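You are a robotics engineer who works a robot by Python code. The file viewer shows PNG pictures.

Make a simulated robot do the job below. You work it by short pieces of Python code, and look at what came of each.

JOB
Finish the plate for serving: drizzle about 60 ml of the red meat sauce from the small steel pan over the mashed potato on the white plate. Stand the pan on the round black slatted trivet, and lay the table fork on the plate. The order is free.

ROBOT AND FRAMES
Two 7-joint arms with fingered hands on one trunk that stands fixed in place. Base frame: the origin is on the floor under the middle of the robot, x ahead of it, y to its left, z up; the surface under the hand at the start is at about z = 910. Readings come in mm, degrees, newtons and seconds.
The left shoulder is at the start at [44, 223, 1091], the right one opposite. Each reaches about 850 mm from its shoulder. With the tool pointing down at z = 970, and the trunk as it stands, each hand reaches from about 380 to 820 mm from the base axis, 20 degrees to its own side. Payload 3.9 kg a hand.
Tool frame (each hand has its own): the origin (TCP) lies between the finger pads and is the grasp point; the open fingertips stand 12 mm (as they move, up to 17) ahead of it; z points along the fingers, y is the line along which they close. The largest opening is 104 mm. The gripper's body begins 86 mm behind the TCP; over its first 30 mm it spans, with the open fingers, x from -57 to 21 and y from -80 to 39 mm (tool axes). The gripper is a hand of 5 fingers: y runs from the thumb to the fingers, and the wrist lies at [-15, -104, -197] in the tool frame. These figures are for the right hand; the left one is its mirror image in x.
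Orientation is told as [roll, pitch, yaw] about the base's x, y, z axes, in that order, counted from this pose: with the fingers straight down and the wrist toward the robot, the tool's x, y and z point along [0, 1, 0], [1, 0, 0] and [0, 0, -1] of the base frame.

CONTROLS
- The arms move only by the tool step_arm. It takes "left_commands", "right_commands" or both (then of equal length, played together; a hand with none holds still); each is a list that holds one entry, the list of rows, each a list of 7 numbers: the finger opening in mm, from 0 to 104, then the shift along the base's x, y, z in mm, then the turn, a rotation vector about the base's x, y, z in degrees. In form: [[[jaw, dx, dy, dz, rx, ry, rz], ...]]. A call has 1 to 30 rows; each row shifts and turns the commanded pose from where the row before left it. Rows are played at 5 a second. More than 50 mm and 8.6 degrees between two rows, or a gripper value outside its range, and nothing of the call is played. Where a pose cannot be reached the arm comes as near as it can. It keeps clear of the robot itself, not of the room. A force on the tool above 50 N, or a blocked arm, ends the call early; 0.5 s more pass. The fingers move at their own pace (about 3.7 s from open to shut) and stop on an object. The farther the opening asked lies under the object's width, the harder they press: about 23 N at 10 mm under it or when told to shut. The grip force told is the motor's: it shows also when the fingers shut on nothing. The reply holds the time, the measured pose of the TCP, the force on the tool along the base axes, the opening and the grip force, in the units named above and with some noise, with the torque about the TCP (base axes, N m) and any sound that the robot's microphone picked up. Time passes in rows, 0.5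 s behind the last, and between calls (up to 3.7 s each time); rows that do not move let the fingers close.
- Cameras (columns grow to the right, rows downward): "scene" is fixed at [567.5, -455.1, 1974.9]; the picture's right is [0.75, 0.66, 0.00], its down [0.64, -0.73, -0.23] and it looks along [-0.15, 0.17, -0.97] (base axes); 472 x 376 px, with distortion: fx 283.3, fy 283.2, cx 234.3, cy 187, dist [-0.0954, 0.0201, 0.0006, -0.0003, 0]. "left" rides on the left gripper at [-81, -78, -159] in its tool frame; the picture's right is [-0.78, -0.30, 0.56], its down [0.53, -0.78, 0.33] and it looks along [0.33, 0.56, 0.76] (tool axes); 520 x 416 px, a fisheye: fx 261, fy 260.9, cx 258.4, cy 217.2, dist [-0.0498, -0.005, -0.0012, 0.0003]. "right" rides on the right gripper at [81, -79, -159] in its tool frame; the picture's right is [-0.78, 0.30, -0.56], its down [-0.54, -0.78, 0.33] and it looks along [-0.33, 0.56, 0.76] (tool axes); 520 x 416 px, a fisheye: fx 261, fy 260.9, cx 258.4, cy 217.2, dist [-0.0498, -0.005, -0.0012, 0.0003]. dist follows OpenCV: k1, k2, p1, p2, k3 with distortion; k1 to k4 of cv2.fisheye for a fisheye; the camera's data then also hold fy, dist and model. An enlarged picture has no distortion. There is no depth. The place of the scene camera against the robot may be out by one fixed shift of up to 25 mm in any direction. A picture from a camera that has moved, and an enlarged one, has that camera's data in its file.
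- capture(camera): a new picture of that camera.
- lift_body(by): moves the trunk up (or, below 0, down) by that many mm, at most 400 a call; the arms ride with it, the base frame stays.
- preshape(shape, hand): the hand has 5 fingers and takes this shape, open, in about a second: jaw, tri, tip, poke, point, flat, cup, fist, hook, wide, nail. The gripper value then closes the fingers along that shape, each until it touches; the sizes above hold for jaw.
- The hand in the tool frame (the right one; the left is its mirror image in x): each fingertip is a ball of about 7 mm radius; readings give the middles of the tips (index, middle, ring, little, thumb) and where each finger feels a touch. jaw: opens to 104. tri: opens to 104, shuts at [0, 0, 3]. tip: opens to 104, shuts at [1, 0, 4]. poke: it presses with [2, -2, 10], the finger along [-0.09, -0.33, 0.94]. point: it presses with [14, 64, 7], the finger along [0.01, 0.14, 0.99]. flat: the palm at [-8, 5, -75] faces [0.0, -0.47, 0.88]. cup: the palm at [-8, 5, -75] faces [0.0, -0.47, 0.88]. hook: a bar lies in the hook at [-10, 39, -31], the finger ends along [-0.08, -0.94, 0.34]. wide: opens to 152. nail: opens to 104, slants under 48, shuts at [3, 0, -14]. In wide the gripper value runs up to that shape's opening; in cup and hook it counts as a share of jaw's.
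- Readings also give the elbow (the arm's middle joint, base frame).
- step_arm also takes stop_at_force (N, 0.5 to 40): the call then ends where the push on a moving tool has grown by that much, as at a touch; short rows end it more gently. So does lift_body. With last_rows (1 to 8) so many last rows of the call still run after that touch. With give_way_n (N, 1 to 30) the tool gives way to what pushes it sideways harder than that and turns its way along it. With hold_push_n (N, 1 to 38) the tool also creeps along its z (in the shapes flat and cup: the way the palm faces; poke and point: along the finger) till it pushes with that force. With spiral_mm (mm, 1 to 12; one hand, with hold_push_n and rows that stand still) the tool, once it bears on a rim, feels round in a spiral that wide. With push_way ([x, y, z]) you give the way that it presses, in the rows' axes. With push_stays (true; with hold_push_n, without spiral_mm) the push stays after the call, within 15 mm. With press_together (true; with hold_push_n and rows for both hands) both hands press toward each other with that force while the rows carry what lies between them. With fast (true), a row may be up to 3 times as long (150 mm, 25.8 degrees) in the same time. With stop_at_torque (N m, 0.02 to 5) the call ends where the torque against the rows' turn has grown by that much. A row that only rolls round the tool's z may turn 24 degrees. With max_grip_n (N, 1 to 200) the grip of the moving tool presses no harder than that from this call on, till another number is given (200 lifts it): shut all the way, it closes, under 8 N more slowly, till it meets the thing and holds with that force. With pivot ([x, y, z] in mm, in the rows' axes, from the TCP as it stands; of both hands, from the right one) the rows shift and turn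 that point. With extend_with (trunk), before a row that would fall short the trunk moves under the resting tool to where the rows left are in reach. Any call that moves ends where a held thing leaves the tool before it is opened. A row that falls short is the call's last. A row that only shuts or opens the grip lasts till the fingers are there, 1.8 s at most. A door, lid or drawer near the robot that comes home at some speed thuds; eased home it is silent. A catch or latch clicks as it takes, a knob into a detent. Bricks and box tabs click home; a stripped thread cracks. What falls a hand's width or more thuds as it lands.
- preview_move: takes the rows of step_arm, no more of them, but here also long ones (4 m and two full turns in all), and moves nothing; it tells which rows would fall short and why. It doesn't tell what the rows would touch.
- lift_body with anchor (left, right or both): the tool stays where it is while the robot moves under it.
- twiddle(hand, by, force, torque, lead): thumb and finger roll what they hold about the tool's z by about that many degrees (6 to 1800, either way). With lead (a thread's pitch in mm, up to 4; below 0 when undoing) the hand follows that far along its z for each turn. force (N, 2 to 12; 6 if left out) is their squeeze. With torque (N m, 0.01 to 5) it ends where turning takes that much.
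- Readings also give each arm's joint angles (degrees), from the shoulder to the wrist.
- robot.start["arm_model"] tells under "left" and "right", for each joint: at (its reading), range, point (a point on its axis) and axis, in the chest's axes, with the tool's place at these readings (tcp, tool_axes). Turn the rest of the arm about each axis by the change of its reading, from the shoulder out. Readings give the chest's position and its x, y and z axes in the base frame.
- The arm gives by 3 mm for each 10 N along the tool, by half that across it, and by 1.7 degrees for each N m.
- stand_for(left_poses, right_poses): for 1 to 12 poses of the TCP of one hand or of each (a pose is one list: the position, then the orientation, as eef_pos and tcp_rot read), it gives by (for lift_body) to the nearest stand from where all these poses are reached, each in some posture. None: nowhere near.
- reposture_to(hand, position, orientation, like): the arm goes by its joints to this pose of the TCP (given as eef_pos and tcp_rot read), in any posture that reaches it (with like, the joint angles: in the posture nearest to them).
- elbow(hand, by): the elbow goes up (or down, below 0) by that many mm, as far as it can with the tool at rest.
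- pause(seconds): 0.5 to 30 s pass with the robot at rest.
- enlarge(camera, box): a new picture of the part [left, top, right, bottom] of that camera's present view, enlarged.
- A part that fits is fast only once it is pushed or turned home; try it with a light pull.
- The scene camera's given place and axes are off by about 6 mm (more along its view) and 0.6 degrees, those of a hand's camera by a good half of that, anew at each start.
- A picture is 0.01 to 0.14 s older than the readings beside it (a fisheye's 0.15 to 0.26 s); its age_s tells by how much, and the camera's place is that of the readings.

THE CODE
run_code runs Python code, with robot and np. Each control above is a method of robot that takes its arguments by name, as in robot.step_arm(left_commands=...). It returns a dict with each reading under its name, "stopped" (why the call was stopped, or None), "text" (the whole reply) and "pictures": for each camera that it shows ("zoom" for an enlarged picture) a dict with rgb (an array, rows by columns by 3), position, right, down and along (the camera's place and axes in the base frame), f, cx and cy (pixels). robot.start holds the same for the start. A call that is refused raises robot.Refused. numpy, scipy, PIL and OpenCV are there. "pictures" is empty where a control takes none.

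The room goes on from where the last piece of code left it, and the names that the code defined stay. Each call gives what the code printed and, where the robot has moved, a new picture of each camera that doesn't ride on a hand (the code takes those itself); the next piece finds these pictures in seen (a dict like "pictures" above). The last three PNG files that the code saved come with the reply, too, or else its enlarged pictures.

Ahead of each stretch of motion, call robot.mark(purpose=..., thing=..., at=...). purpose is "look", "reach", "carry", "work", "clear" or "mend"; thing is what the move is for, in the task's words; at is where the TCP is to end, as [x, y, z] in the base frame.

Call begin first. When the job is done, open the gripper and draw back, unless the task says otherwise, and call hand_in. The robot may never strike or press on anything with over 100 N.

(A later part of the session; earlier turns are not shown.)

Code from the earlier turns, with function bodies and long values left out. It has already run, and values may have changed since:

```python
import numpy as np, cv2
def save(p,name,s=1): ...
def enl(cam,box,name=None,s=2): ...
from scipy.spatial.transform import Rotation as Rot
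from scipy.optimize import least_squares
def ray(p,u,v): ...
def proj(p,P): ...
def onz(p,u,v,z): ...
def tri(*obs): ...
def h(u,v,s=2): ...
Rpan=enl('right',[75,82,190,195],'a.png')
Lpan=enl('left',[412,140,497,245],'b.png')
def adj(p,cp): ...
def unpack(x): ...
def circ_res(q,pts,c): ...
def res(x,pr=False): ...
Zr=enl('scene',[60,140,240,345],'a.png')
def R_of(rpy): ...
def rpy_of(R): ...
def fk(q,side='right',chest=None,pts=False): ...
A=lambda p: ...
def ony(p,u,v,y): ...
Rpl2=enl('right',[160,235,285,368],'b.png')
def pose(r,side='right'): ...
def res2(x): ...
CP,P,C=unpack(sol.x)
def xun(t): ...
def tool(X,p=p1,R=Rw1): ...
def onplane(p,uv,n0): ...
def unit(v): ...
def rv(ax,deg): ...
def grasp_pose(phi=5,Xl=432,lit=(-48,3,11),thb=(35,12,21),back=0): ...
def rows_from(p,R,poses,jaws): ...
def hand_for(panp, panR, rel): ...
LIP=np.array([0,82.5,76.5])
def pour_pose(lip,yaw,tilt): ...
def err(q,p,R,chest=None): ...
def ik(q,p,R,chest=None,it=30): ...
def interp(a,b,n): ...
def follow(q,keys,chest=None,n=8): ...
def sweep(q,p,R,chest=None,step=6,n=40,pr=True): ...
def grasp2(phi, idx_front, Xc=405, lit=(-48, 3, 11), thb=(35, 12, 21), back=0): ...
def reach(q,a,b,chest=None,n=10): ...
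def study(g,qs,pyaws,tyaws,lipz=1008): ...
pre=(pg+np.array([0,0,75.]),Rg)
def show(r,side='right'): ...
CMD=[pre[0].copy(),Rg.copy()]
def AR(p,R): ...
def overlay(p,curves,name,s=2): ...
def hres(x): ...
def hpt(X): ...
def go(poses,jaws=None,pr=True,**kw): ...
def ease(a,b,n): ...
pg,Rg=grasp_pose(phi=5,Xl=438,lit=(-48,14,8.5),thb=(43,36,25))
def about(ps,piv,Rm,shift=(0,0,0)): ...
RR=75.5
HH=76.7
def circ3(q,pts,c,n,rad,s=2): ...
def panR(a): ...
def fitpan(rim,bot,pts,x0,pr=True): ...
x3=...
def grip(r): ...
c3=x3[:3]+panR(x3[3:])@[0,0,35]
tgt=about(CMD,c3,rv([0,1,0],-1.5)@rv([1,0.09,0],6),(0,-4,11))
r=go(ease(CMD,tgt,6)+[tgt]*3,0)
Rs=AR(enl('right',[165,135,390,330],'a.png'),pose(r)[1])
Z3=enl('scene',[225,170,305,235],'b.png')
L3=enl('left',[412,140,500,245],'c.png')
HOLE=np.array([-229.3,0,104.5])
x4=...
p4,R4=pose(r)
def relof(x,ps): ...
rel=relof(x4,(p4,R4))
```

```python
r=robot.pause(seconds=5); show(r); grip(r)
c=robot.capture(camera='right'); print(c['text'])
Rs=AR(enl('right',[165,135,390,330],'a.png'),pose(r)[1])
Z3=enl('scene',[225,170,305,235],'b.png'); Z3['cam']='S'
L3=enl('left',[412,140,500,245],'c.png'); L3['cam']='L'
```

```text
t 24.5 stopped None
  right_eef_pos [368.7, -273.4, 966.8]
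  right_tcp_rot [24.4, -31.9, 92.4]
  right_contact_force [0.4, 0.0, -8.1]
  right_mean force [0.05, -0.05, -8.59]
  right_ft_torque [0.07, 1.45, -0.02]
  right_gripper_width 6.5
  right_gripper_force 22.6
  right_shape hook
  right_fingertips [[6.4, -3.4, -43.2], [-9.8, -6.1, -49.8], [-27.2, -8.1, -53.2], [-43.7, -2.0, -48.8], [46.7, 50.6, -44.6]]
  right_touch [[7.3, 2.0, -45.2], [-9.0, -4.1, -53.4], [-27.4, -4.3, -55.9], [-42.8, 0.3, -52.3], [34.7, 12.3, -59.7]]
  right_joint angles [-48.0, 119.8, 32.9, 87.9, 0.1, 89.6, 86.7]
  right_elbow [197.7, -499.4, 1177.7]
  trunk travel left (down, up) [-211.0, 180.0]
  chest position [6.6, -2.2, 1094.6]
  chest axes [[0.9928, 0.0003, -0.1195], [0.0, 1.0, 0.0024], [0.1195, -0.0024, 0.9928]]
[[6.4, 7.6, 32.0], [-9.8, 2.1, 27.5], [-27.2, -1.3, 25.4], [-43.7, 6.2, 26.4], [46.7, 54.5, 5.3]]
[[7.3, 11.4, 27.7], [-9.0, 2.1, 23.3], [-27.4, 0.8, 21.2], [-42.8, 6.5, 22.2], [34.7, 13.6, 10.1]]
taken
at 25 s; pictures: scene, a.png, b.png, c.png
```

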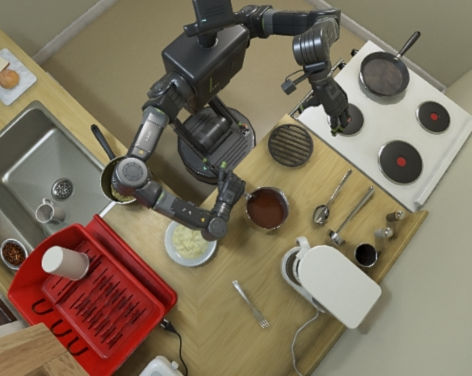

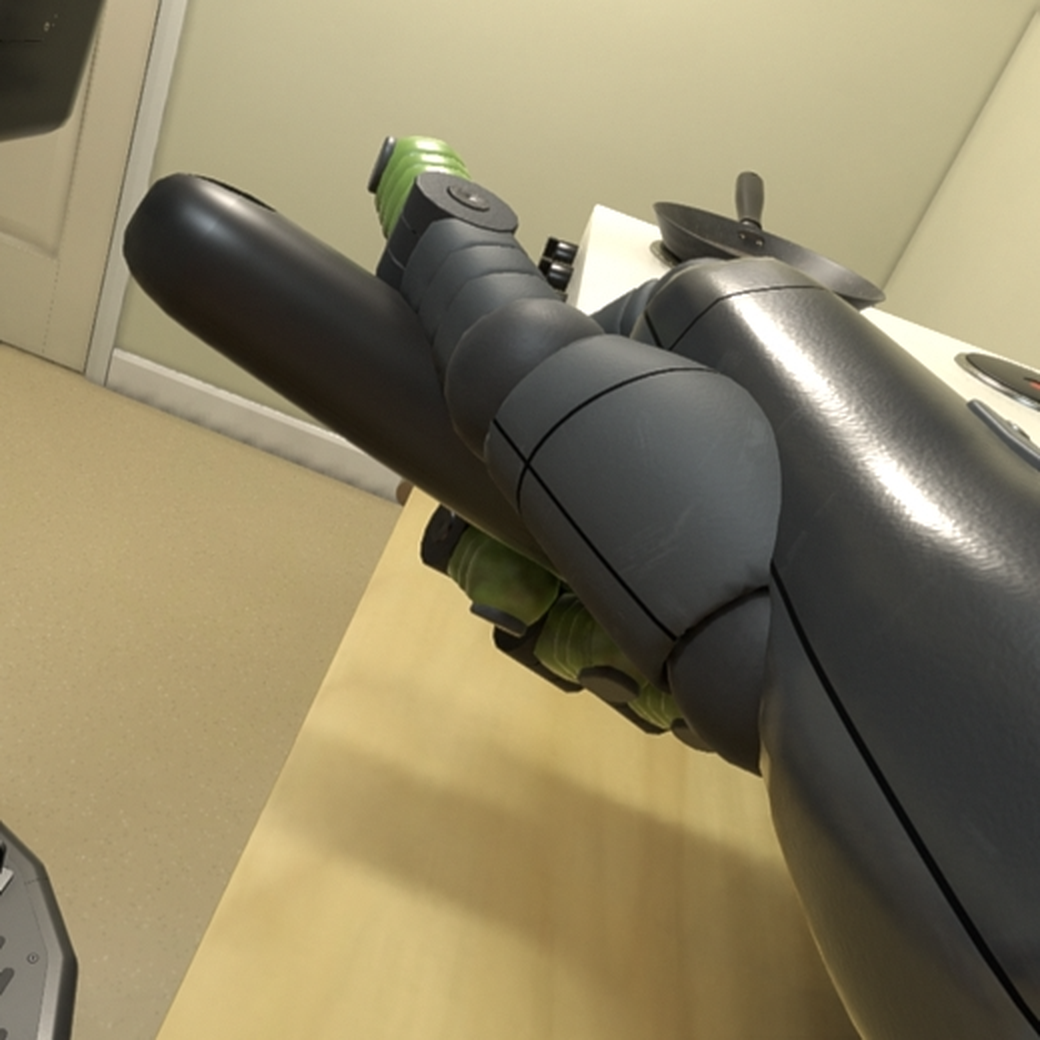

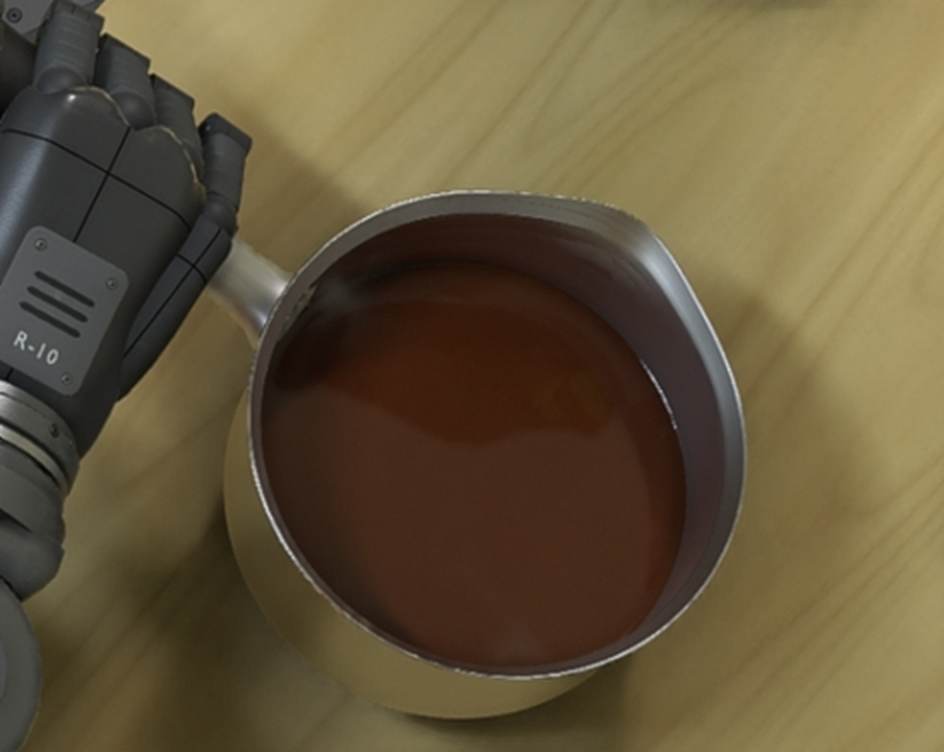

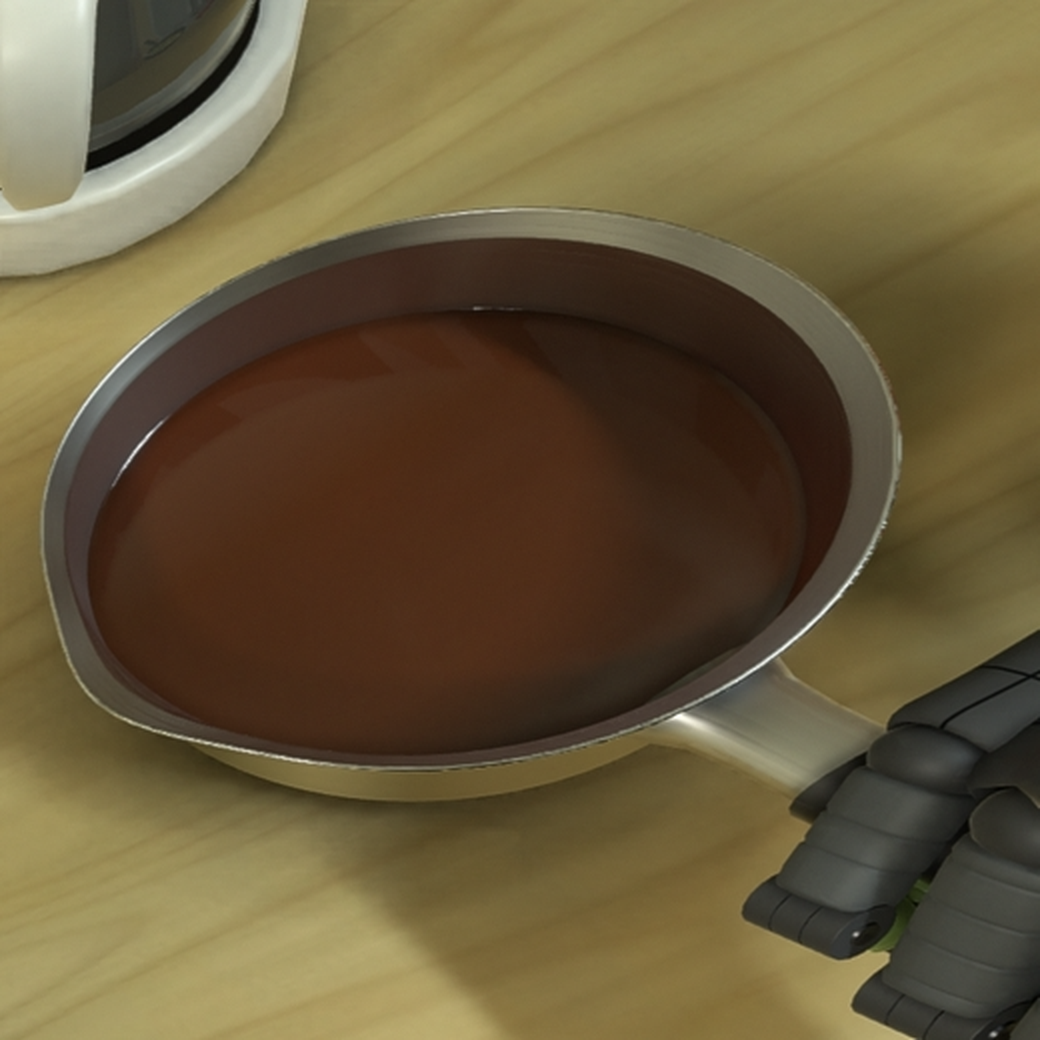

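```python
def fitc(pts):
    pts=np.array(pts)[:,:2]; s=np.linalg.lstsq(np.c_[2*pts,np.ones(len(pts))],(pts**2).sum(1),rcond=None)[0]; return s[:2],np.sqrt(s[2]+s[:2]@s[:2])
for z in (990,1010,1030,1050):
    c_,R_=fitc([onz(A(Zr),*h(*uv),z) for uv in [(307,150),(318,190),(345,215),(395,229),(435,216),(462,193)]])
    print(z,c_,round(R_),[round(np.linalg.norm(onz(A(Zr),*h(*uv),913)[:2]-c_)) for uv in [(420,238),(450,231),(480,209)]])
fl=[(A(Rpan),[(600,308),(700,341),(800,404),(880,478),(930,555),(950,640)]),(A(Lpan),[(470,298),(350,309),(250,343),(600,314),(700,353),(780,422),(822,510),(800,615)])]
s=least_squares(lambda x:np.concatenate([circ3(q_,pp,np.array([*C[0][:2],x[0]]),np.array([0,0,1.]),x[1]) for q_,pp in fl]),[978,70]); print('flare start',s.x,s.fun.std())
p4,R4=pose(r); x4[5]+=0.3; rel=relof(x4,(p4,R4))
relc=relof(x4,CMD)   # commanded tool pose in the pan frame
def pan_at(lip,yaw,tilt,pitch=0):
    Rp_=panR([yaw,pitch,tilt]); return np.array(lip,float)-Rp_@LIP,Rp_
from scipy.interpolate import PchipInterpolator
def pan_path(keys,ts,n):
    f=PchipInterpolator(ts,np.array(keys,float)); t=np.linspace(0,1,n+1)[1:]; t=3*t**2-2*t**3
    return [pan_at(k[:3],k[3],k[4],k[5]) for k in f(t)]
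lip4=x4[:3]+panR(x4[3:])@LIP
PP=pan_path([[*lip4,x4[3],x4[5],x4[4]],[530,-225,1035,2,10,0],[475,-385,1052,-11,13,0],[416,-533,1025,-25,22,0]],[0,0.16,0.58,1],26)
poses=[hand_for(*pp,relc) for pp in PP]
qq=np.array(r['right_joint angles'])
for pp,ps in list(zip(PP,poses))[1::3]:
    qq,e=ik(qq,*ps); print(pp[0].round(0),'low',round(pp[0][2]-69*np.hypot(*pp[1][:2,2])),'tcp',ps[0].round(0),'wrist',(ps[0]+ps[1]@[-15,-104,-197]).round(0),'hend',(pp[0]+pp[1]@[-240,0,97]).round(0),qq.round(0))
ext=[hand_for(*pan_at([416,-533,1005],-25,33),relc)]
print(robot.preview_move(right_commands=[rows_from(*CMD,poses+ext,[0]*27)])['text'])
print('mash',fitc([onz(A({**Rpl2}),*h(*uv),926) for uv in [(312,410),(400,232),(600,154),(795,260),(845,410),(770,625),(560,778),(360,655),(690,750)]]))
```

```text
990 [  95.98 -533.4 ] 91 [88, 88, 87]
1010 [ 105.69 -532.03] 89 [83, 80, 78]
1030 [ 115.4  -530.66] 87 [78, 72, 68]
1050 [ 125.11 -529.29] 85 [75, 65, 58]
flare start [982.04  69.59] 0.5765250213358516
[ 549. -288.  938.] low 926 tcp [ 367. -276.  971.] wrist [ 468. -453. 1064.] hend [ 309. -290. 1035.] [-47. 119.  33.  87.  -0.  91.  87.]
[ 541. -304.  963.] low 951 tcp [ 360. -288.  996.] wrist [ 456. -467. 1089.] hend [ 300. -301. 1059.] [-42. 116.  32.  88.  -1.  92.  90.]
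[ 524. -339.  979.] low 967 tcp [ 344. -315. 1012.] wrist [ 431. -497. 1105.] hend [ 284. -324. 1074.] [-35. 110.  30.  90.  -4.  94.  95.]
[ 495. -401.  989.] low 976 tcp [ 318. -361. 1021.] wrist [ 390. -549. 1118.] hend [ 257. -364. 1084.] [-23.  98.  27.  89. -12.  99. 105.]
[ 461. -472.  996.] low 980 tcp [ 289. -413. 1027.] wrist [ 342. -605. 1129.] hend [ 228. -409. 1090.] [-10.  83.  31.  87. -25. 109. 120.]
[ 428. -533.  996.] low 978 tcp [ 263. -457. 1026.] wrist [ 299. -648. 1136.] hend [ 204. -444. 1090.] [-22.  78.  51.  83. -30. 115. 124.]
[ 400. -583.  992.] low 970 tcp [ 242. -491. 1021.] wrist [ 264. -679. 1140.] hend [ 185. -470. 1084.] [-61.  78.  83.  80. -29. 115. 117.]
[ 379. -616.  987.] low 963 tcp [ 227. -515. 1014.] wrist [ 241. -698. 1141.] hend [ 174. -488. 1078.] [-61.  75.  85.  79. -33. 115. 118.]
[ 372. -628.  985.] low 959 tcp [ 222. -523. 1012.] wrist [ 233. -705. 1141.] hend [ 169. -494. 1075.] [-61.  74.  85.  79. -35. 115. 118.]
every row is in reach
right fingertips at the last pose, as now bent (base frame): [[226.0, -537.0, 1048.0], [240.0, -549.0, 1047.0], [255.0, -557.0, 1043.0], [271.0, -556.0, 1034.0], [216.0, -476.0, 1073.0]]
mash (array([ 416.01, -530.91]), np.float64(69.23589622639051))
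at 25 s; pictures: scene
```

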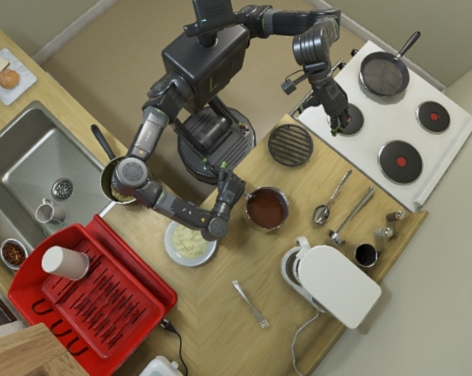

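```python
def with_elbow(q,ps,z,chest=None):
    s=least_squares(lambda x:np.r_[err(x,*ps,chest),0.5*(fk(x,chest=chest,pts=True)[2][3][2]-z)],q); return s.x
qn=np.array(r['right_joint angles'])
print('check model',follow(np.array([-34.6,118.2,31.8,95.5,-3.9,81.8,103.8]),[pre,(pg,Rg)]))
for z in (1230,1260,1280):
    qq=with_elbow(qn,CMD,z); print(z,qq.round(0))
    for i,ps in enumerate(poses+ext):
        qq,e=ik(qq,*ps)
        if i%6==2: print('  ',qq.round(0),fk(qq,pts=True)[2][3].round(0))
```

```text
[-51. 122.  33.  87.  -3.  88.  89.] 0.2 elbow [ 208. -494. 1174.] wrist [ 475. -436. 1044.]
check model [-50.96 122.14  32.85  87.28  -2.86  87.65  89.33]
1230 [-40. 133.  10.  87.  15.  92.  71.]
   [-37. 132.   9.  88.  14.  93.  72.] [ 211. -464. 1235.]
   [-21. 125.  -1.  90.  11.  96.  78.] [ 149. -492. 1245.]
   [  4. 120. -28.  85.   5. 103.  79.] [  67. -511. 1244.]
   [ 13. 122. -46.  79.   4. 106.  75.] [  39. -507. 1254.]
   [ 12. 128. -49.  81.  -2.  99.  76.] [  40. -489. 1281.]
1260 [-39. 144.  -3.  87.  26.  96.  60.]
   [-37. 143.  -4.  88.  25.  97.  61.] [ 238. -419. 1267.]
   [-24. 139. -14.  90.  23. 100.  63.] [ 184. -443. 1288.]
   [ -9. 133. -35.  85.  18. 106.  63.] [ 117. -471. 1291.]
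   [ -3. 131. -50.  79.  15. 108.  61.] [  89. -480. 1288.]
   [ -3. 136. -54.  81.  12. 100.  61.] [  95. -461. 1309.]
1280 [-42. 158. -18.  87.  39. 104.  46.]
   [-37. 147.  -8.  88.  29.  99.  57.] [ 246. -405. 1273.]
   [-25. 142. -17.  90.  26. 102.  59.] [ 196. -428. 1296.]
   [-12. 136. -37.  85.  21. 108.  59.] [ 132. -460. 1299.]
   [ -6. 133. -52.  79.  18. 109.  57.] [ 104. -473. 1293.]
   [ -7. 138. -56.  81.  15. 101.  58.] [ 111. -453. 1313.]
at 25 s; pictures: none, as the robot has not moved
```

```python
robot.mark(purpose='carry',thing='small steel pan',at=[float(x) for x in poses[-1][0]])
r=robot.elbow(hand='right',by=52); print(r['right_eef_pos'],r['right_tcp_rot'],r['right_joint angles'],r['right_elbow'],r['right_contact_force'],r['stopped'])
ok=r['stopped'] is None and np.linalg.norm(pose(r)[0]-p4)<4 and r['right_elbow'][2]>1220 and np.degrees(Rot.from_matrix(pose(r)[1]@R4.T).magnitude())<1.5
pv=robot.preview_move(right_commands=[rows_from(*CMD,poses+ext,[0]*27)])['text']; print(pv)
if ok and 'every row' in pv:
    r=go(poses,0); grip(r)
    Rs=AR(enl('right',[165,135,390,330],'a.png'),pose(r)[1])
    Z5=enl('scene',[125,205,220,280],'b.png'); Z5['cam']='S'
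    R5=robot.capture(camera='right')['pictures']['right']; save(R5,'c.png',2)
```

```text
[368.8, -273.3, 966.7] [24.5, -31.9, 92.5] [-47.5, 120.3, 31.9, 87.8, 0.7, 89.7, 86.2] [192.9, -501.6, 1179.1] [-0.3, 0.2, -8.4] None
every row is in reach
right fingertips at the last pose, as now bent (base frame): [[226.0, -537.0, 1048.0], [240.0, -549.0, 1047.0], [255.0, -557.0, 1043.0], [271.0, -556.0, 1034.0], [216.0, -476.0, 1073.0]]
at 26 s; pictures: scene
```

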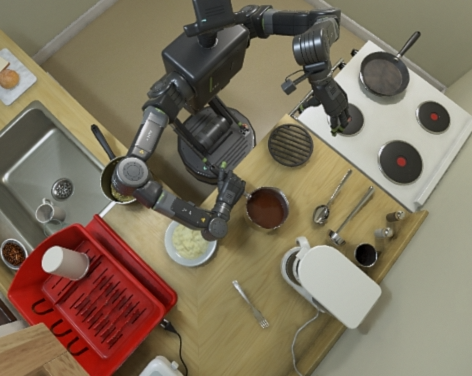

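```python
print(r['text'])
```

```text
time_s: 26.3
left_eef_pos: [503.9, -25.5, 1235.9]
left_tcp_rot: [0.1, 0.1, -0.1]
left_contact_force: [0.1, -0.2, 0.6]
left_ft_torque: [-0.01, 0.0, 0.0]
left_gripper_width: 103.6
left_gripper_force: 0.1
left_shape: jaw
left_fingertips: [[-6.4, 57.9, 2.9], [10.6, 59.2, 4.1], [27.3, 60.1, 0.2], [42.5, 57.3, -19.8], [-0.1, -58.4, 1.7]]
left_joint angles: [127.7, 5.0, -67.3, 68.5, 75.6, -108.1, 60.0]
left_elbow: [322.1, 232.1, 1267.9]
right_eef_pos: [368.8, -273.3, 966.7]
right_tcp_rot: [24.5, -31.9, 92.5]
right_contact_force: [-0.3, 0.2, -8.4]
right_ft_torque: [0.1, 1.43, 0.04]
right_gripper_width: 6.5
right_gripper_force: 23.1
right_shape: hook
right_fingertips: [[6.4, -3.4, -43.2], [-9.8, -6.1, -49.8], [-27.2, -8.1, -53.2], [-43.7, -2.0, -48.8], [46.7, 50.6, -44.6]]
right_touch: [[6.7, 1.9, -45.0], [-9.1, -4.1, -52.7], [-27.0, -4.8, -56.5], [-42.6, 0.8, -51.8], [33.6, 11.9, -59.9]]
right_joint angles: [-47.5, 120.3, 31.9, 87.8, 0.7, 89.7, 86.2]
right_elbow: [192.9, -501.6, 1179.1]
trunk travel left (down, up): [-211.0, 180.0]
chest position: [6.6, -2.2, 1094.6]
chest axes: [[0.9928, 0.0003, -0.1195], [0.0, 1.0, 0.0024], [0.1195, -0.0024, 0.9928]]
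at 26 s; pictures: none, as the robot has not moved
```

```python
def camd(q):
    a,b,J=fk(q,pts=True); c_=a+b@[81,-79,-159]; d=unit(J[4]-J[5]); v=c_-J[5]; t=max(0,v@d); return round(np.linalg.norm(v-t*d))
for q_ in ([-34.6,118.2,31.8,95.5,-3.9,81.8,103.8],[-50.0,122.7,31.8,87.8,-2.2,87.4,89.1],r['right_joint angles'],[-40,133,10,87,15,92,71],[13,122,-46,79,4,106,75],[-61,74,85,79,-35,115,118]): print(q_,camd(q_))
qn=np.array(r['right_joint angles'])
def carry(yaw,tilt=22,ymid=None,tmid=13,zmid=1052):
    ymid=(yaw+4)/2 if ymid is None else ymid
    PP=pan_path([[*lip4,x4[3],x4[5],x4[4]],[530,-225,1035,4+(ymid-4)*0.2,10+(tmid-10)*0.2,0],[475,-385,zmid,ymid,tmid,0],[416,-533,1025,yaw,tilt,0]],[0,0.16,0.58,1],26)
    return [hand_for(*pp,relc) for pp in PP],[hand_for(*pan_at([416,-533,1010],yaw,32),relc)]
for yaw,ym in ((-25,None),(-40,-28),(-55,-38),(-70,-45)):
    poses,ext=carry(yaw,ymid=ym); qq=qn.copy(); print(yaw,robot.preview_move(right_commands=[rows_from(*CMD,poses+ext,[0]*27)])['text'][:200])
    for i,ps in enumerate(poses+ext):
        qq,e=ik(qq,*ps)
        if i in (9,13,17,21,25,26): J=fk(qq,pts=True)[2]; print('  ',qq.round(0),'elbow',J[3].round(0),'wrist',J[5].round(0),camd(qq))
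```

```text
[-34.6, 118.2, 31.8, 95.5, -3.9, 81.8, 103.8] 62
[-50.0, 122.7, 31.8, 87.8, -2.2, 87.4, 89.1] 50
[-47.5, 120.3, 31.9, 87.8, 0.7, 89.7, 86.2] 47
[-40, 133, 10, 87, 15, 92, 71] 54
[13, 122, -46, 79, 4, 106, 75] 33
[-61, 74, 85, 79, -35, 115, 118] 43
-25 every row is in reach
right fingertips at the last pose, as now bent (base frame): [[225.0, -537.0, 1051.0], [240.0, -549.0, 1051.0], [255.0, -557.0, 1047.0], [271.0, -556.0, 1038.0], [215.0, -476.0, 
   [-25. 102.  26.  91.  -9.  96. 102.] elbow [ 101. -540. 1148.] wrist [ 402. -528. 1117.] 40
   [-10.  84.  31.  86. -24. 109. 119.] elbow [  53. -549. 1062.] wrist [ 343. -606. 1129.] 47
   [-40.  80.  65.  81. -29. 115. 120.] elbow [  19. -548. 1055.] wrist [ 288. -662. 1137.] 47
   [-63.  76.  86.  79. -32. 115. 117.] elbow [ -11. -545. 1069.] wrist [ 245. -691. 1140.] 41
   [-63.  74.  87.  78. -34. 115. 117.] elbow [ -21. -543. 1066.] wrist [ 227. -700. 1140.] 42
   [-63.  75.  90.  83. -43. 115. 122.] elbow [ -19. -544. 1068.] wrist [ 236. -678. 1162.] 48
-40 every row is in reach
right fingertips at the last pose, as now bent (base frame): [[231.0, -488.0, 1051.0], [242.0, -503.0, 1051.0], [255.0, -515.0, 1047.0], [271.0, -518.0, 1038.0], [237.0, -427.0, 
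   [-13.  90.  25. 102. -19.  85. 118.] elbow [  63. -550. 1091.] wrist [ 362. -507. 1117.] 68
   [-12.  67.  48. 106. -37.  94. 143.] elbow [  20. -530.  978.] wrist [ 281. -556. 1129.] 86
   [-15.  62.  61. 103. -43. 103. 148.] elbow [   1. -520.  958.] wrist [ 232. -602. 1137.] 87
   [-17.  61.  67.  97. -47. 111. 148.] elbow [  -7. -518.  957.] wrist [ 203. -637. 1141.] 84
   [-18.  61.  69.  94. -49. 114. 147.] elbow [  -9. -519.  960.] wrist [ 194. -652. 1141.] 82
   [-25.  66.  72.  97. -52. 114. 149.] elbow [ -12. -529.  987.] wrist [ 209. -634. 1165.] 83
-55 every row is in reach
right fingertips at the last pose, as now bent (base frame): [[249.0, -442.0, 1051.0], [256.0, -459.0, 1051.0], [265.0, -473.0, 1047.0], [279.0, -481.0, 1038.0], [270.0, -384.0, 
   [ -9.  83.  27. 108. -26.  80. 128.] elbow [  52. -548. 1054.] wrist [ 343. -493. 1117.] 81
   [-15.  63.  53. 116. -43.  84. 152.] elbow [   3. -521.  959.] wrist [ 254. -520. 1129.] 98
   [-19.  57.  66. 116. -50.  90. 159.] elbow [ -21. -507.  940.] wrist [ 205. -551. 1137.] 100
   [-22.  55.  72. 113. -53.  96. 161.] elbow [ -33. -503.  937.] wrist [ 179. -577. 1141.] 99
   [-23.  55.  74. 110. -55.  98. 160.] elbow [ -36. -502.  938.] wrist [ 171. -590. 1141.] 98
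   [-26.  61.  74. 111. -57. 101. 165.] elbow [ -30. -517.  965.] wrist [ 190. -577. 1165.] 100
-70 every row is in reach
right fingertips at the last pose, as now bent (base frame): [[278.0, -402.0, 1051.0], [280.0, -420.0, 1051.0], [285.0, -437.0, 1047.0], [297.0, -448.0, 1038.0], [314.0, -351.0, 
   [ -9.  79.  29. 111. -29.  77. 133.] elbow [  46. -546. 1035.] wrist [ 331. -483. 1117.] 88
   [-18.  61.  55. 123. -48.  77. 159.] elbow [  -6. -516.  953.] wrist [ 239. -494. 1129.] 103
   [-23.  55.  68. 126. -58.  79. 170.] elbow [ -35. -501.  935.] wrist [ 191. -505. 1137.] 106
   [-34.  54.  77. 125. -60.  77. 172.] elbow [ -68. -499.  954.] wrist [ 170. -518. 1141.] 106
   [-38.  54.  80. 124. -61.  76. 172.] elbow [ -78. -499.  962.] wrist [ 164. -525. 1141.] 106
   [-66.  61.  96. 123. -55.  70. 172.] elbow [ -94. -518. 1049.] wrist [ 187. -517. 1165.] 106
at 26 s; pictures: scene
```

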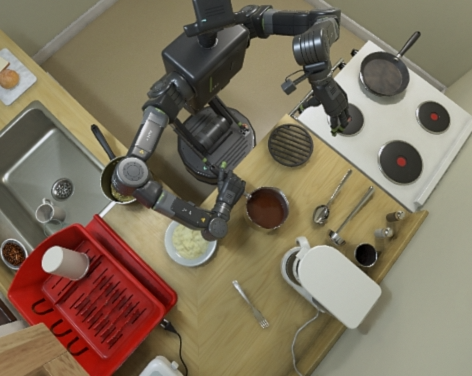

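```python
def pan_of(ps,rl):
    Rp_=ps[1]@rl[1].T; e=Rot.from_matrix(Rp_).as_euler('ZYX',degrees=True); return np.r_[ps[0]-Rp_@rl[0],e[0],e[1],-e[2]]
CH=(np.array(r['chest position']),np.array(r['chest axes']).T)
up=hand_for(np.array([535,-335,990.]),panR([-6,0,9]),relc)
qq=qn.copy()
for ps in interp(CMD,up,6): qq,e=ik(qq,*ps,CH); print(qq.round(0),camd(qq),fk(qq,pts=True)[2][3].round(0))
qu=qq.copy()
for yaw in (-30,-40):
  for ez in (1180,1220):
    end=hand_for(*pan_at([416,-533,1040],yaw,14),relc)
    qe=with_elbow([40,118,-44,95,-20,95,115],end,ez,CH); print(yaw,ez,qe.round(0),camd(qe))
    for t in np.linspace(0,1,6)[1:]:
        q_=qu+(qe-qu)*t; a,b,J=fk(q_,chest=CH,pts=True); print('   ',pan_of((a,b),relc).round(0),'wrist',J[5].round(0),'elbow',J[3].round(0),camd(q_))
    q_=reach(qe,end,hand_for(*pan_at([416,-533,1008],yaw,32),relc),CH); print('   pour',q_.round(0),camd(q_),fk(q_,chest=CH,pts=True)[2][3].round(0))
```

```text
[-45. 118.  31.  89.   0.  89.  87.] 48 [ 183. -506. 1178.]
[-43. 116.  31.  90.   0.  89.  89.] 48 [ 172. -511. 1178.]
[-40. 115.  30.  91.  -0.  88.  92.] 49 [ 161. -516. 1177.]
[-37. 113.  30.  92.  -1.  87.  94.] 51 [ 150. -521. 1176.]
[-34. 111.  29.  92.  -1.  87.  96.] 52 [ 140. -525. 1173.]
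[-32. 109.  29.  93.  -2.  86.  99.] 54 [ 129. -529. 1170.]
-30 1180 [ 52. 114. -64.  81.  -6. 103.  93.] 23
    [ 522. -393.  998.   -9.   -1.   13.] wrist [ 404. -526. 1132.] elbow [ 106. -529. 1190.] 48
    [ 498. -457. 1007.  -14.   -1.   16.] wrist [ 370. -573. 1148.] elbow [  75. -530. 1203.] 42
    [ 463. -520. 1011.  -19.   -2.   18.] wrist [ 324. -620. 1154.] elbow [  39. -530. 1207.] 36
    [ 417. -576. 1006.  -25.   -1.   17.] wrist [ 269. -664. 1147.] elbow [   3. -530. 1199.] 29
    [ 367. -618.  986.  -30.    0.   14.] wrist [ 211. -701. 1123.] elbow [ -32. -529. 1180.] 23
   pour [ 46. 117. -54.  86. -19.  98. 101.] 36 [ -32. -521. 1204.]
-30 1220 [ 35. 118. -59.  81.   2. 103.  83.] 28
    [ 523. -384.  986.   -8.    0.   12.] wrist [ 409. -522. 1119.] elbow [ 114. -528. 1191.] 48
    [ 502. -442.  987.  -12.    0.   15.] wrist [ 380. -566. 1127.] elbow [  91. -526. 1208.] 41
    [ 469. -505.  991.  -17.    0.   16.] wrist [ 337. -614. 1133.] elbow [  61. -524. 1220.] 36
    [ 423. -565.  992.  -23.   -0.   16.] wrist [ 280. -660. 1133.] elbow [  26. -522. 1224.] 31
    [ 367. -618.  986.  -30.    0.   14.] wrist [ 211. -700. 1123.] elbow [ -11. -519. 1220.] 28
   pour [ 28. 125. -52.  86.  -8.  95.  88.] 38 [  -6. -502. 1256.]
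-40 1180 [ 62. 120. -71.  93.  -6.  89.  99.] 49
    [ 521. -385. 1001.  -10.   -1.   15.] wrist [ 402. -513. 1139.] elbow [ 105. -527. 1198.] 53
    [ 496. -447. 1014.  -16.   -2.   19.] wrist [ 363. -551. 1160.] elbow [  67. -525. 1217.] 52
    [ 457. -512. 1022.  -24.   -3.   20.] wrist [ 311. -593. 1169.] elbow [  21. -522. 1222.] 51
    [ 406. -569. 1014.  -32.   -2.   19.] wrist [ 248. -633. 1159.] elbow [ -28. -519. 1210.] 50
    [ 353. -608.  986.  -40.    0.   14.] wrist [ 185. -662. 1123.] elbow [ -74. -515. 1180.] 49
   pour [ 54. 122. -59.  97. -18.  86. 110.] 60 [ -64. -510. 1207.]
-40 1220 [ 48. 123. -67.  93.   2.  89.  90.] 48
    [ 522. -377.  991.   -9.    0.   14.] wrist [ 406. -509. 1128.] elbow [ 111. -526. 1198.] 52
    [ 499. -433.  997.  -15.   -0.   17.] wrist [ 372. -545. 1142.] elbow [  81. -522. 1221.] 51
    [ 463. -497. 1003.  -22.   -1.   19.] wrist [ 323. -588. 1151.] elbow [  40. -518. 1234.] 50
    [ 413. -559. 1002.  -31.   -1.   18.] wrist [ 259. -629. 1147.] elbow [  -7. -513. 1235.] 49
    [ 353. -608.  986.  -40.    0.   14.] wrist [ 185. -662. 1123.] elbow [ -56. -507. 1220.] 48
   pour [ 38. 128. -57.  97.  -8.  83.  99.] 58 [ -43. -493. 1255.]
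at 26 s; pictures: none, as the robot has not moved
```

```python
for by in (70,120,170):
  ch=(CH[0]+[-0.3*by,0,by],rv([0,1,0],-0.03*by)@CH[1])
  st=(CMD[0]+[0,0,by],CMD[1]); q1_,e=ik(qn,*st,ch)
  for yaw in (-30,-38):
    qq=q1_.copy(); print(by,yaw,q1_.round(0),camd(q1_))
    PP=pan_path([[*(lip4+[0,0,by]),x4[3],x4[5],x4[4]],[480,-370,(lip4[2]+by+1045)/2,yaw*0.6,13,0],[416,-533,1025,yaw,22,0]],[0,0.52,1],20)
    for i,ps in enumerate([hand_for(*pp,relc) for pp in PP]+[hand_for(*pan_at([416,-533,1010],yaw,32),relc)]):
        qq,e=ik(qq,*ps,ch)
        if i in (5,9,13,19,20): J=fk(qq,chest=ch,pts=True)[2]; print('  ',qq.round(0),'elbow',J[3].round(0),'wrist',J[5].round(0),camd(qq))
```

```text
70 -30 [-53. 124.  33.  82.   3.  92.  84.] 45
   [-39. 108.  26.  91.  -5.  86.  91.] elbow [ 112. -532. 1226.] wrist [ 398. -506. 1129.] 52
   [-19.  79.  30.  94. -30.  94. 116.] elbow [  18. -546. 1105.] wrist [ 319. -573. 1132.] 56
   [-24.  68.  48.  89. -42. 106. 123.] elbow [ -17. -532. 1060.] wrist [ 256. -639. 1137.] 55
   [-27.  67.  56.  81. -49. 114. 122.] elbow [ -27. -530. 1058.] wrist [ 218. -688. 1141.] 49
   [-30.  69.  58.  85. -55. 114. 125.] elbow [ -25. -534. 1071.] wrist [ 230. -668. 1165.] 54
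70 -38 [-53. 124.  33.  82.   3.  92.  84.] 45
   [-37. 106.  25.  94.  -6.  83.  94.] elbow [ 102. -536. 1222.] wrist [ 389. -502. 1129.] 57
   [-20.  73.  35. 100. -34.  90. 123.] elbow [   4. -540. 1079.] wrist [ 302. -559. 1132.] 68
   [-27.  63.  53.  97. -44.  99. 130.] elbow [ -36. -522. 1042.] wrist [ 237. -615. 1137.] 69
   [-30.  61.  61.  91. -50. 106. 130.] elbow [ -50. -518. 1040.] wrist [ 198. -659. 1141.] 64
   [-33.  64.  63.  94. -55. 107. 134.] elbow [ -46. -526. 1057.] wrist [ 213. -641. 1165.] 70
120 -30 [-57. 126.  33.  78.   5.  94.  83.] 42
   [-46. 111.  26.  88.  -2.  87.  88.] elbow [ 117. -525. 1283.] wrist [ 398. -506. 1170.] 52
   [-25.  86.  22.  91. -24.  89. 105.] elbow [  18. -550. 1190.] wrist [ 319. -573. 1158.] 53
   [-29.  71.  40.  86. -41. 101. 114.] elbow [ -28. -536. 1123.] wrist [ 256. -639. 1148.] 47
   [-32.  68.  47.  78. -48. 107. 111.] elbow [ -41. -533. 1118.] wrist [ 218. -688. 1141.] 37
   [-35.  70.  50.  83. -55. 106. 116.] elbow [ -41. -536. 1129.] wrist [ 230. -668. 1165.] 45
120 -38 [-57. 126.  33.  78.   5.  94.  83.] 42
   [-44. 110.  26.  90.  -3.  83.  89.] elbow [ 108. -528. 1281.] wrist [ 389. -502. 1170.] 57
   [-23.  78.  27.  97. -31.  86. 115.] elbow [  -0. -545. 1151.] wrist [ 302. -559. 1158.] 65
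   [-31.  65.  46.  94. -44.  94. 122.] elbow [ -49. -526. 1102.] wrist [ 237. -615. 1148.] 63
   [-35.  62.  53.  88. -50. 100. 121.] elbow [ -67. -520. 1097.] wrist [ 198. -659. 1141.] 56
   [-38.  65.  55.  92. -56.  99. 126.] elbow [ -63. -527. 1114.] wrist [ 213. -641. 1165.] 64
170 -30 [-60. 129.  33.  74.   7.  95.  82.] 40
   [-51. 115.  26.  84.   1.  87.  84.] elbow [ 123. -515. 1338.] wrist [ 398. -506. 1210.] 52
   [-36.  96.  17.  87. -14.  85.  92.] elbow [  34. -548. 1284.] wrist [ 319. -573. 1184.] 55
   [-32.  76.  29.  82. -36.  94. 104.] elbow [ -29. -543. 1196.] wrist [ 256. -639. 1159.] 44
   [-35.  73.  34.  73. -43.  99. 100.] elbow [ -42. -540. 1187.] wrist [ 218. -688. 1141.] 33
   [-40.  75.  39.  79. -50.  96. 107.] elbow [ -44. -542. 1198.] wrist [ 230. -668. 1165.] 43
170 -38 [-60. 129.  33.  74.   7.  95.  82.] 40
   [-49. 114.  26.  87.   1.  84.  85.] elbow [ 114. -519. 1337.] wrist [ 389. -502. 1210.] 57
   [-27.  87.  17.  93. -23.  80. 103.] elbow [   5. -550. 1244.] wrist [ 302. -559. 1184.] 64
   [-34.  69.  37.  90. -41.  88. 113.] elbow [ -55. -533. 1168.] wrist [ 237. -615. 1159.] 60
   [-39.  66.  42.  83. -47.  92. 111.] elbow [ -73. -527. 1161.] wrist [ 198. -659. 1141.] 53
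   [-43.  69.  46.  88. -54.  90. 117.] elbow [ -70. -533. 1178.] wrist [ 213. -641. 1165.] 62
at 26 s; pictures: none, as the robot has not moved
```

```python
PP=pan_path([[*lip4,x4[3],x4[5],x4[4]],[552,-215,1030,-4,10,0],[558,-290,1048,-22,11,0]],[0,0.4,1],12)
poses=[hand_for(*pp,relc) for pp in PP]; qq=qn.copy()
for pp,ps in zip(PP,poses):
    qq,e=ik(qq,*ps,CH); print(pp[0].round(0),qq.round(0),camd(qq),fk(qq,pts=True)[2][3].round(0))
if fk(qq,pts=True)[2][3][2]>1115:
    r=go(poses,0); grip(r); pa=pose(r)
    r=robot.elbow(hand='right',by=float(1235-r['right_elbow'][2])); show(r)
    Rs=AR(enl('right',[165,135,390,330],'a.png'),pose(r)[1])
```

```text
[ 550. -286.  934.] [-47. 120.  32.  88.   1.  90.  86.] 47 [ 192. -501. 1177.]
[ 550. -289.  941.] [-46. 119.  32.  88.   1.  89.  87.] 48 [ 188. -504. 1179.]
[ 549. -293.  950.] [-44. 118.  31.  90.   1.  88.  89.] 50 [ 180. -507. 1180.]
[ 548. -299.  959.] [-41. 116.  31.  91.   1.  86.  91.] 52 [ 169. -512. 1181.]
[ 546. -308.  968.] [-38. 114.  30.  93.   0.  84.  94.] 56 [ 156. -517. 1179.]
[ 543. -318.  974.] [-35. 112.  29.  95.  -1.  81.  97.] 61 [ 142. -523. 1175.]
[ 539. -330.  979.] [-31. 109.  28.  97.  -2.  79. 100.] 65 [ 127. -530. 1169.]
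[ 534. -344.  983.] [-27. 106.  26.  99.  -5.  76. 104.] 70 [ 112. -536. 1160.]
[ 530. -357.  986.] [-23. 102.  25. 100.  -7.  74. 108.] 75 [  98. -540. 1149.]
[ 526. -368.  988.] [-20.  99.  24. 102. -10.  72. 112.] 78 [  88. -544. 1137.]
[ 523. -376.  989.] [-17.  97.  23. 102. -13.  72. 114.] 81 [  81. -546. 1128.]
[ 522. -379.  989.] [-17.  96.  23. 103. -13.  71. 115.] 82 [  78. -547. 1124.]
t 29.5 stopped None
  right_eef_pos [364.1, -286.0, 1022.1]
  right_tcp_rot [23.2, -31.0, 66.3]
  right_contact_force [-0.1, -0.7, -8.1]
  right_ft_torque [0.63, 1.32, 0.0]
  right_gripper_width 6.0
  right_gripper_force 23.1
  right_shape hook
  right_fingertips [[6.4, -3.6, -43.3], [-9.9, -7.7, -50.4], [-26.1, -7.6, -53.9], [-44.3, -3.3, -49.4], [46.7, 50.6, -44.6]]
  right_touch [[7.3, 1.0, -45.1], [-8.6, -4.1, -54.2], [-25.6, -5.2, -55.7], [-43.3, -1.6, -53.2], [34.6, 11.1, -61.1]]
  right_joint angles [-15.4, 96.6, 22.3, 103.3, -13.5, 70.6, 116.0]
  right_elbow [78.0, -548.1, 1125.9]
  right joints allow a turn about the tool's z of [30.0, -310.0]
  trunk travel left (down, up) [-211.0, 180.0]
  chest position [6.0, -2.6, 1094.6]
  chest axes [[0.9929, 0.0003, -0.1189], [0.0, 1.0, 0.0028], [0.1189, -0.0028, 0.9929]]
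  cmd [ 365.29 -286.66 1020.84] [ 23.03 -31.03  66.53]
[[6.4, 7.3, 32.0], [-9.9, 0.4, 27.7], [-26.1, -1.2, 24.5], [-44.3, 4.7, 26.5], [46.7, 54.5, 5.3]]
[[7.3, 10.6, 28.3], [-8.6, 1.8, 22.6], [-25.6, 0.1, 21.8], [-43.3, 4.4, 22.3], [34.6, 11.9, 9.4]]
t 31.5 stopped None
  right_eef_pos [364.2, -286.1, 1022.4]
  right_tcp_rot [23.1, -31.0, 66.3]
  right_contact_force [0.0, -0.3, -7.5]
  right_ft_torque [0.66, 1.23, 0.0]
  right_gripper_width 6.0
  right_gripper_force 23.0
  right_shape hook
  right_fingertips [[6.4, -3.6, -43.3], [-9.9, -7.7, -50.4], [-26.1, -7.6, -53.9], [-44.3, -3.3, -49.4], [46.7, 50.6, -44.6]]
  right_touch [[6.7, 1.4, -45.1], [-9.1, -4.2, -54.4], [-26.4, -5.0, -56.2], [-42.3, -0.6, -53.0], [33.8, 11.1, -61.1]]
  right_joint angles [-15.4, 96.6, 22.3, 103.3, -13.4, 70.6, 116.0]
  right_elbow [78.0, -548.1, 1125.9]
  trunk travel left (down, up) [-211.0, 180.0]
  chest position [5.9, -2.6, 1094.6]
  chest axes [[0.9929, 0.0003, -0.1189], [0.0, 1.0, 0.0028], [0.1189, -0.0028, 0.9929]]
at 32 s; pictures: scene, a.png
```

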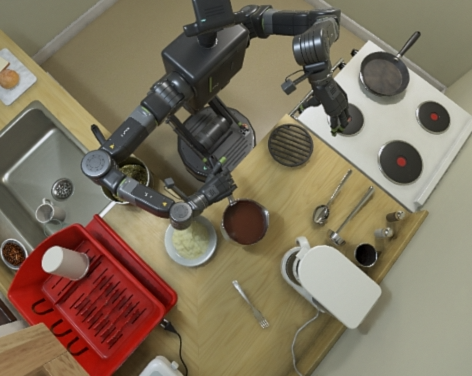

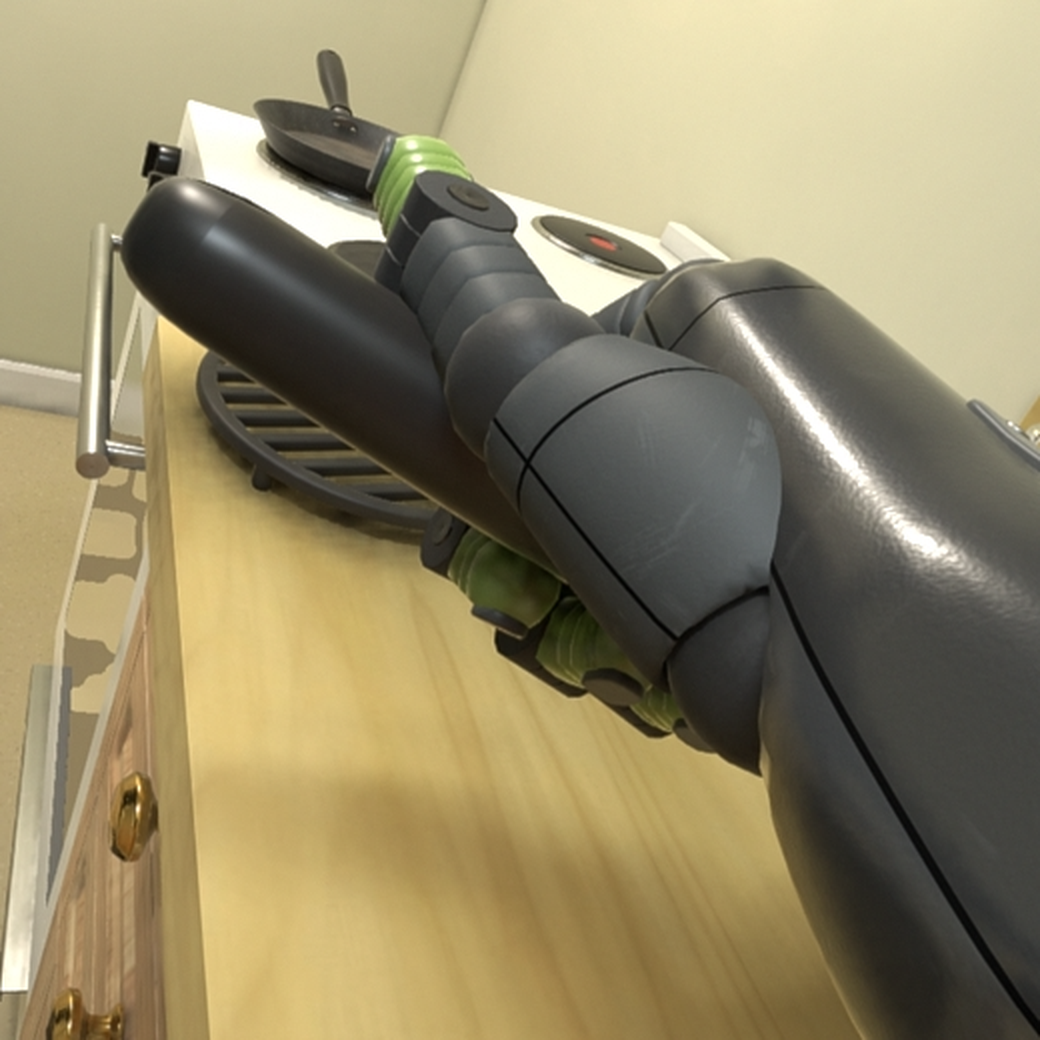

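```python
Z5=enl('scene',[205,188,285,253],'b.png'); Z5['cam']='S'
qn=np.array(r['right_joint angles']); x5=pan_of(CMD,relc); lip5=x5[:3]+panR(x5[3:])@LIP; print(x5,lip5)
for by in (100,140,170):
  qq=qn.copy()
  for b_ in np.linspace(0,by,8):
    ch=(CH[0]+[-0.3*b_,0,b_],rv([0,1,0],-0.03*b_)@CH[1]); qq,e=ik(qq,*CMD,ch)
  q1_=qq
  for yaw in (-36,-44):
    qq=q1_.copy(); print(by,yaw,q1_.round(0),camd(q1_))
    PP=pan_path([[*lip5,x5[3],x5[5],x5[4]],[416,-533,1025,yaw,22,0]],[0,1],20)
    for i,ps in enumerate([hand_for(*pp,relc) for pp in PP]+[hand_for(*pan_at([416,-533,1010],yaw,32),relc)]):
        qq,e=ik(qq,*ps,ch)
        if i in (8,12,19,20): J=fk(qq,chest=ch,pts=True)[2]; print('  ',qq.round(0),'elbow',J[3].round(0),'wrist',J[5].round(0),camd(qq))
```

```text
[ 522.2  -378.61  988.64  -22.      0.     11.  ] [ 558.   -289.99 1047.99]
100 -36 [-45. 108.  24.  95.   1.  66.  89.] 81
   [-24.  76.  29.  96. -36.  83. 118.] elbow [  -2. -543. 1122.] wrist [ 300. -566. 1128.] 71
   [-31.  67.  46.  93. -44.  94. 122.] elbow [ -37. -530. 1091.] wrist [ 249. -618. 1135.] 63
   [-35.  63.  56.  87. -49. 104. 122.] elbow [ -57. -523. 1082.] wrist [ 203. -667. 1141.] 54
   [-38.  66.  58.  91. -55. 103. 126.] elbow [ -54. -529. 1098.] wrist [ 217. -648. 1165.] 61
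100 -44 [-45. 108.  24.  95.   1.  66.  89.] 81
   [-26.  73.  33. 100. -39.  79. 122.] elbow [ -12. -540. 1111.] wrist [ 290. -554. 1128.] 78
   [-34.  64.  49. 100. -47.  88. 128.] elbow [ -54. -523. 1080.] wrist [ 235. -596. 1135.] 75
   [-38.  59.  60.  96. -51.  94. 129.] elbow [ -81. -512. 1070.] wrist [ 186. -636. 1141.] 71
   [-41.  62.  62.  99. -56.  95. 135.] elbow [ -74. -521. 1090.] wrist [ 203. -619. 1165.] 77
140 -36 [-57. 112.  26.  90.   6.  66.  80.] 82
   [-28.  84.  17.  92. -26.  75. 104.] elbow [   6. -549. 1201.] wrist [ 300. -566. 1128.] 71
   [-36.  71.  38.  90. -41.  88. 112.] elbow [ -42. -537. 1150.] wrist [ 249. -618. 1135.] 60
   [-40.  66.  49.  84. -46.  97. 113.] elbow [ -67. -529. 1139.] wrist [ 203. -667. 1141.] 49
   [-44.  69.  52.  88. -53.  95. 119.] elbow [ -64. -534. 1153.] wrist [ 217. -648. 1165.] 58
140 -44 [-57. 112.  26.  90.   6.  66.  80.] 82
   [-29.  79.  22.  96. -32.  73. 110.] elbow [  -9. -546. 1178.] wrist [ 290. -554. 1128.] 77
   [-39.  67.  42.  96. -43.  81. 118.] elbow [ -61. -530. 1138.] wrist [ 235. -596. 1135.] 73
   [-44.  61.  53.  94. -48.  87. 121.] elbow [ -92. -518. 1126.] wrist [ 186. -636. 1141.] 68
   [-48.  65.  56.  97. -54.  86. 127.] elbow [ -85. -527. 1146.] wrist [ 203. -619. 1165.] 76
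170 -36 [-66. 116.  28.  86.  10.  67.  75.] 83
   [-44.  97.  15.  89. -10.  70.  87.] elbow [  38. -548. 1280.] wrist [ 300. -566. 1128.] 76
   [-38.  76.  30.  86. -35.  83. 104.] elbow [ -37. -543. 1199.] wrist [ 249. -618. 1135.] 61
   [-44.  70.  42.  81. -43.  91. 106.] elbow [ -67. -535. 1184.] wrist [ 203. -667. 1141.] 49
   [-48.  72.  47.  86. -50.  89. 113.] elbow [ -64. -539. 1197.] wrist [ 217. -648. 1165.] 58
170 -44 [-66. 116.  28.  86.  10.  67.  75.] 83
   [-38.  92.  14.  93. -15.  66.  93.] elbow [  19. -550. 1262.] wrist [ 290. -554. 1128.] 81
   [-42.  72.  36.  93. -39.  76. 110.] elbow [ -58. -537. 1186.] wrist [ 235. -596. 1135.] 73
   [-48.  65.  48.  91. -45.  82. 114.] elbow [ -94. -525. 1172.] wrist [ 186. -636. 1141.] 68
   [-53.  68.  52.  94. -51.  80. 121.] elbow [ -86. -532. 1191.] wrist [ 203. -619. 1165.] 76
at 32 s; pictures: b.png
```

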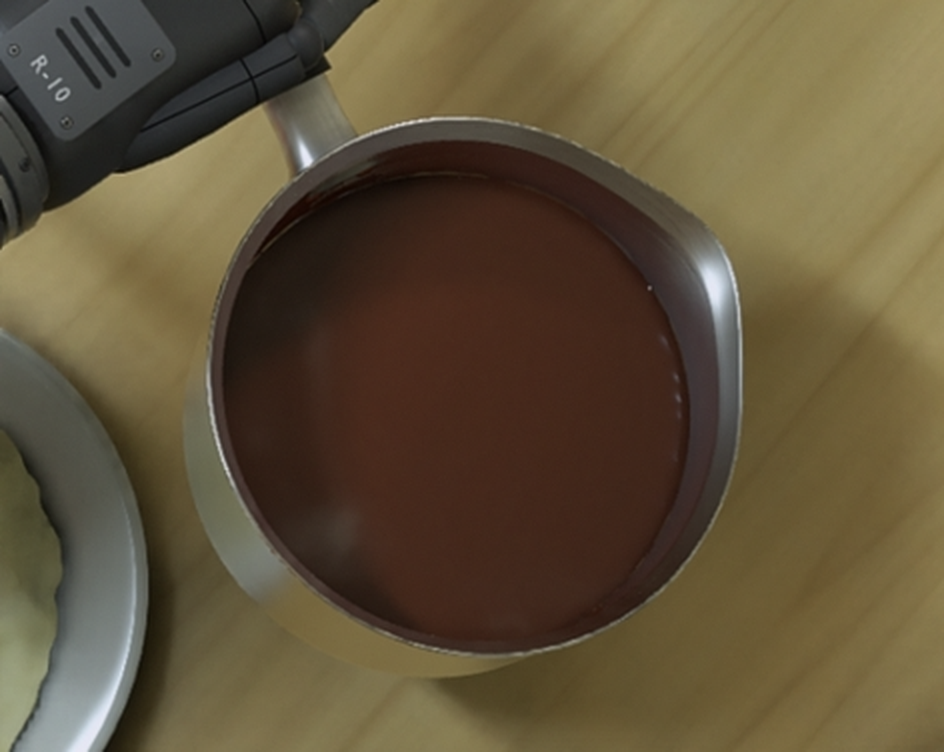

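```python
endp=hand_for(*pan_at([416,-533,1025],-40,21),relc)
robot.mark(purpose='carry',thing='small steel pan',at=[float(x) for x in endp[0]])
r=robot.lift_body(by=130,anchor='right'); show(r); print(r['left_eef_pos'],r['left_tcp_rot'])
Z5=enl('scene',[205,188,285,253],'b.png'); Z5['cam']='S'
Rs=AR(enl('right',[165,135,390,330],'a.png'),pose(r)[1])
CH1=(np.array(r['chest position']),np.array(r['chest axes']).T)
```

```text
t 35.0 stopped None
  right_eef_pos [365.4, -287.2, 1020.3]
  right_tcp_rot [23.2, -31.0, 66.4]
  right_contact_force [0.5, -0.4, -8.6]
  right_ft_torque [0.64, 1.23, -0.01]
  right_gripper_width 5.6
  right_gripper_force 23.0
  right_shape hook
  right_fingertips [[7.3, -3.8, -43.2], [-9.7, -8.7, -51.9], [-25.3, -9.5, -55.1], [-43.7, -3.5, -50.1], [46.7, 50.6, -44.6]]
  right_touch [[9.3, 17.6, -38.5], [-8.6, -4.6, -54.0], [-25.9, -5.5, -56.7], [-43.1, -1.3, -52.6], [33.9, 10.4, -60.1]]
  right_joint angles [-24.1, 101.4, 18.8, 101.3, -7.6, 68.2, 105.0]
  right_elbow [84.9, -542.3, 1177.5]
  right hand out of reach, approached as far as the arm can row 1
  trunk travel left (down, up) [-244.0, 148.0]
  chest position [-4.3, -3.5, 1127.6]
  chest axes [[0.9967, 0.0002, -0.0816], [0.0, 1.0, 0.0028], [0.0816, -0.0028, 0.9967]]
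[501.2, -26.5, 1284.8] [0.0, 0.1, -0.1]
at 35 s; pictures: scene, b.png, a.png
```

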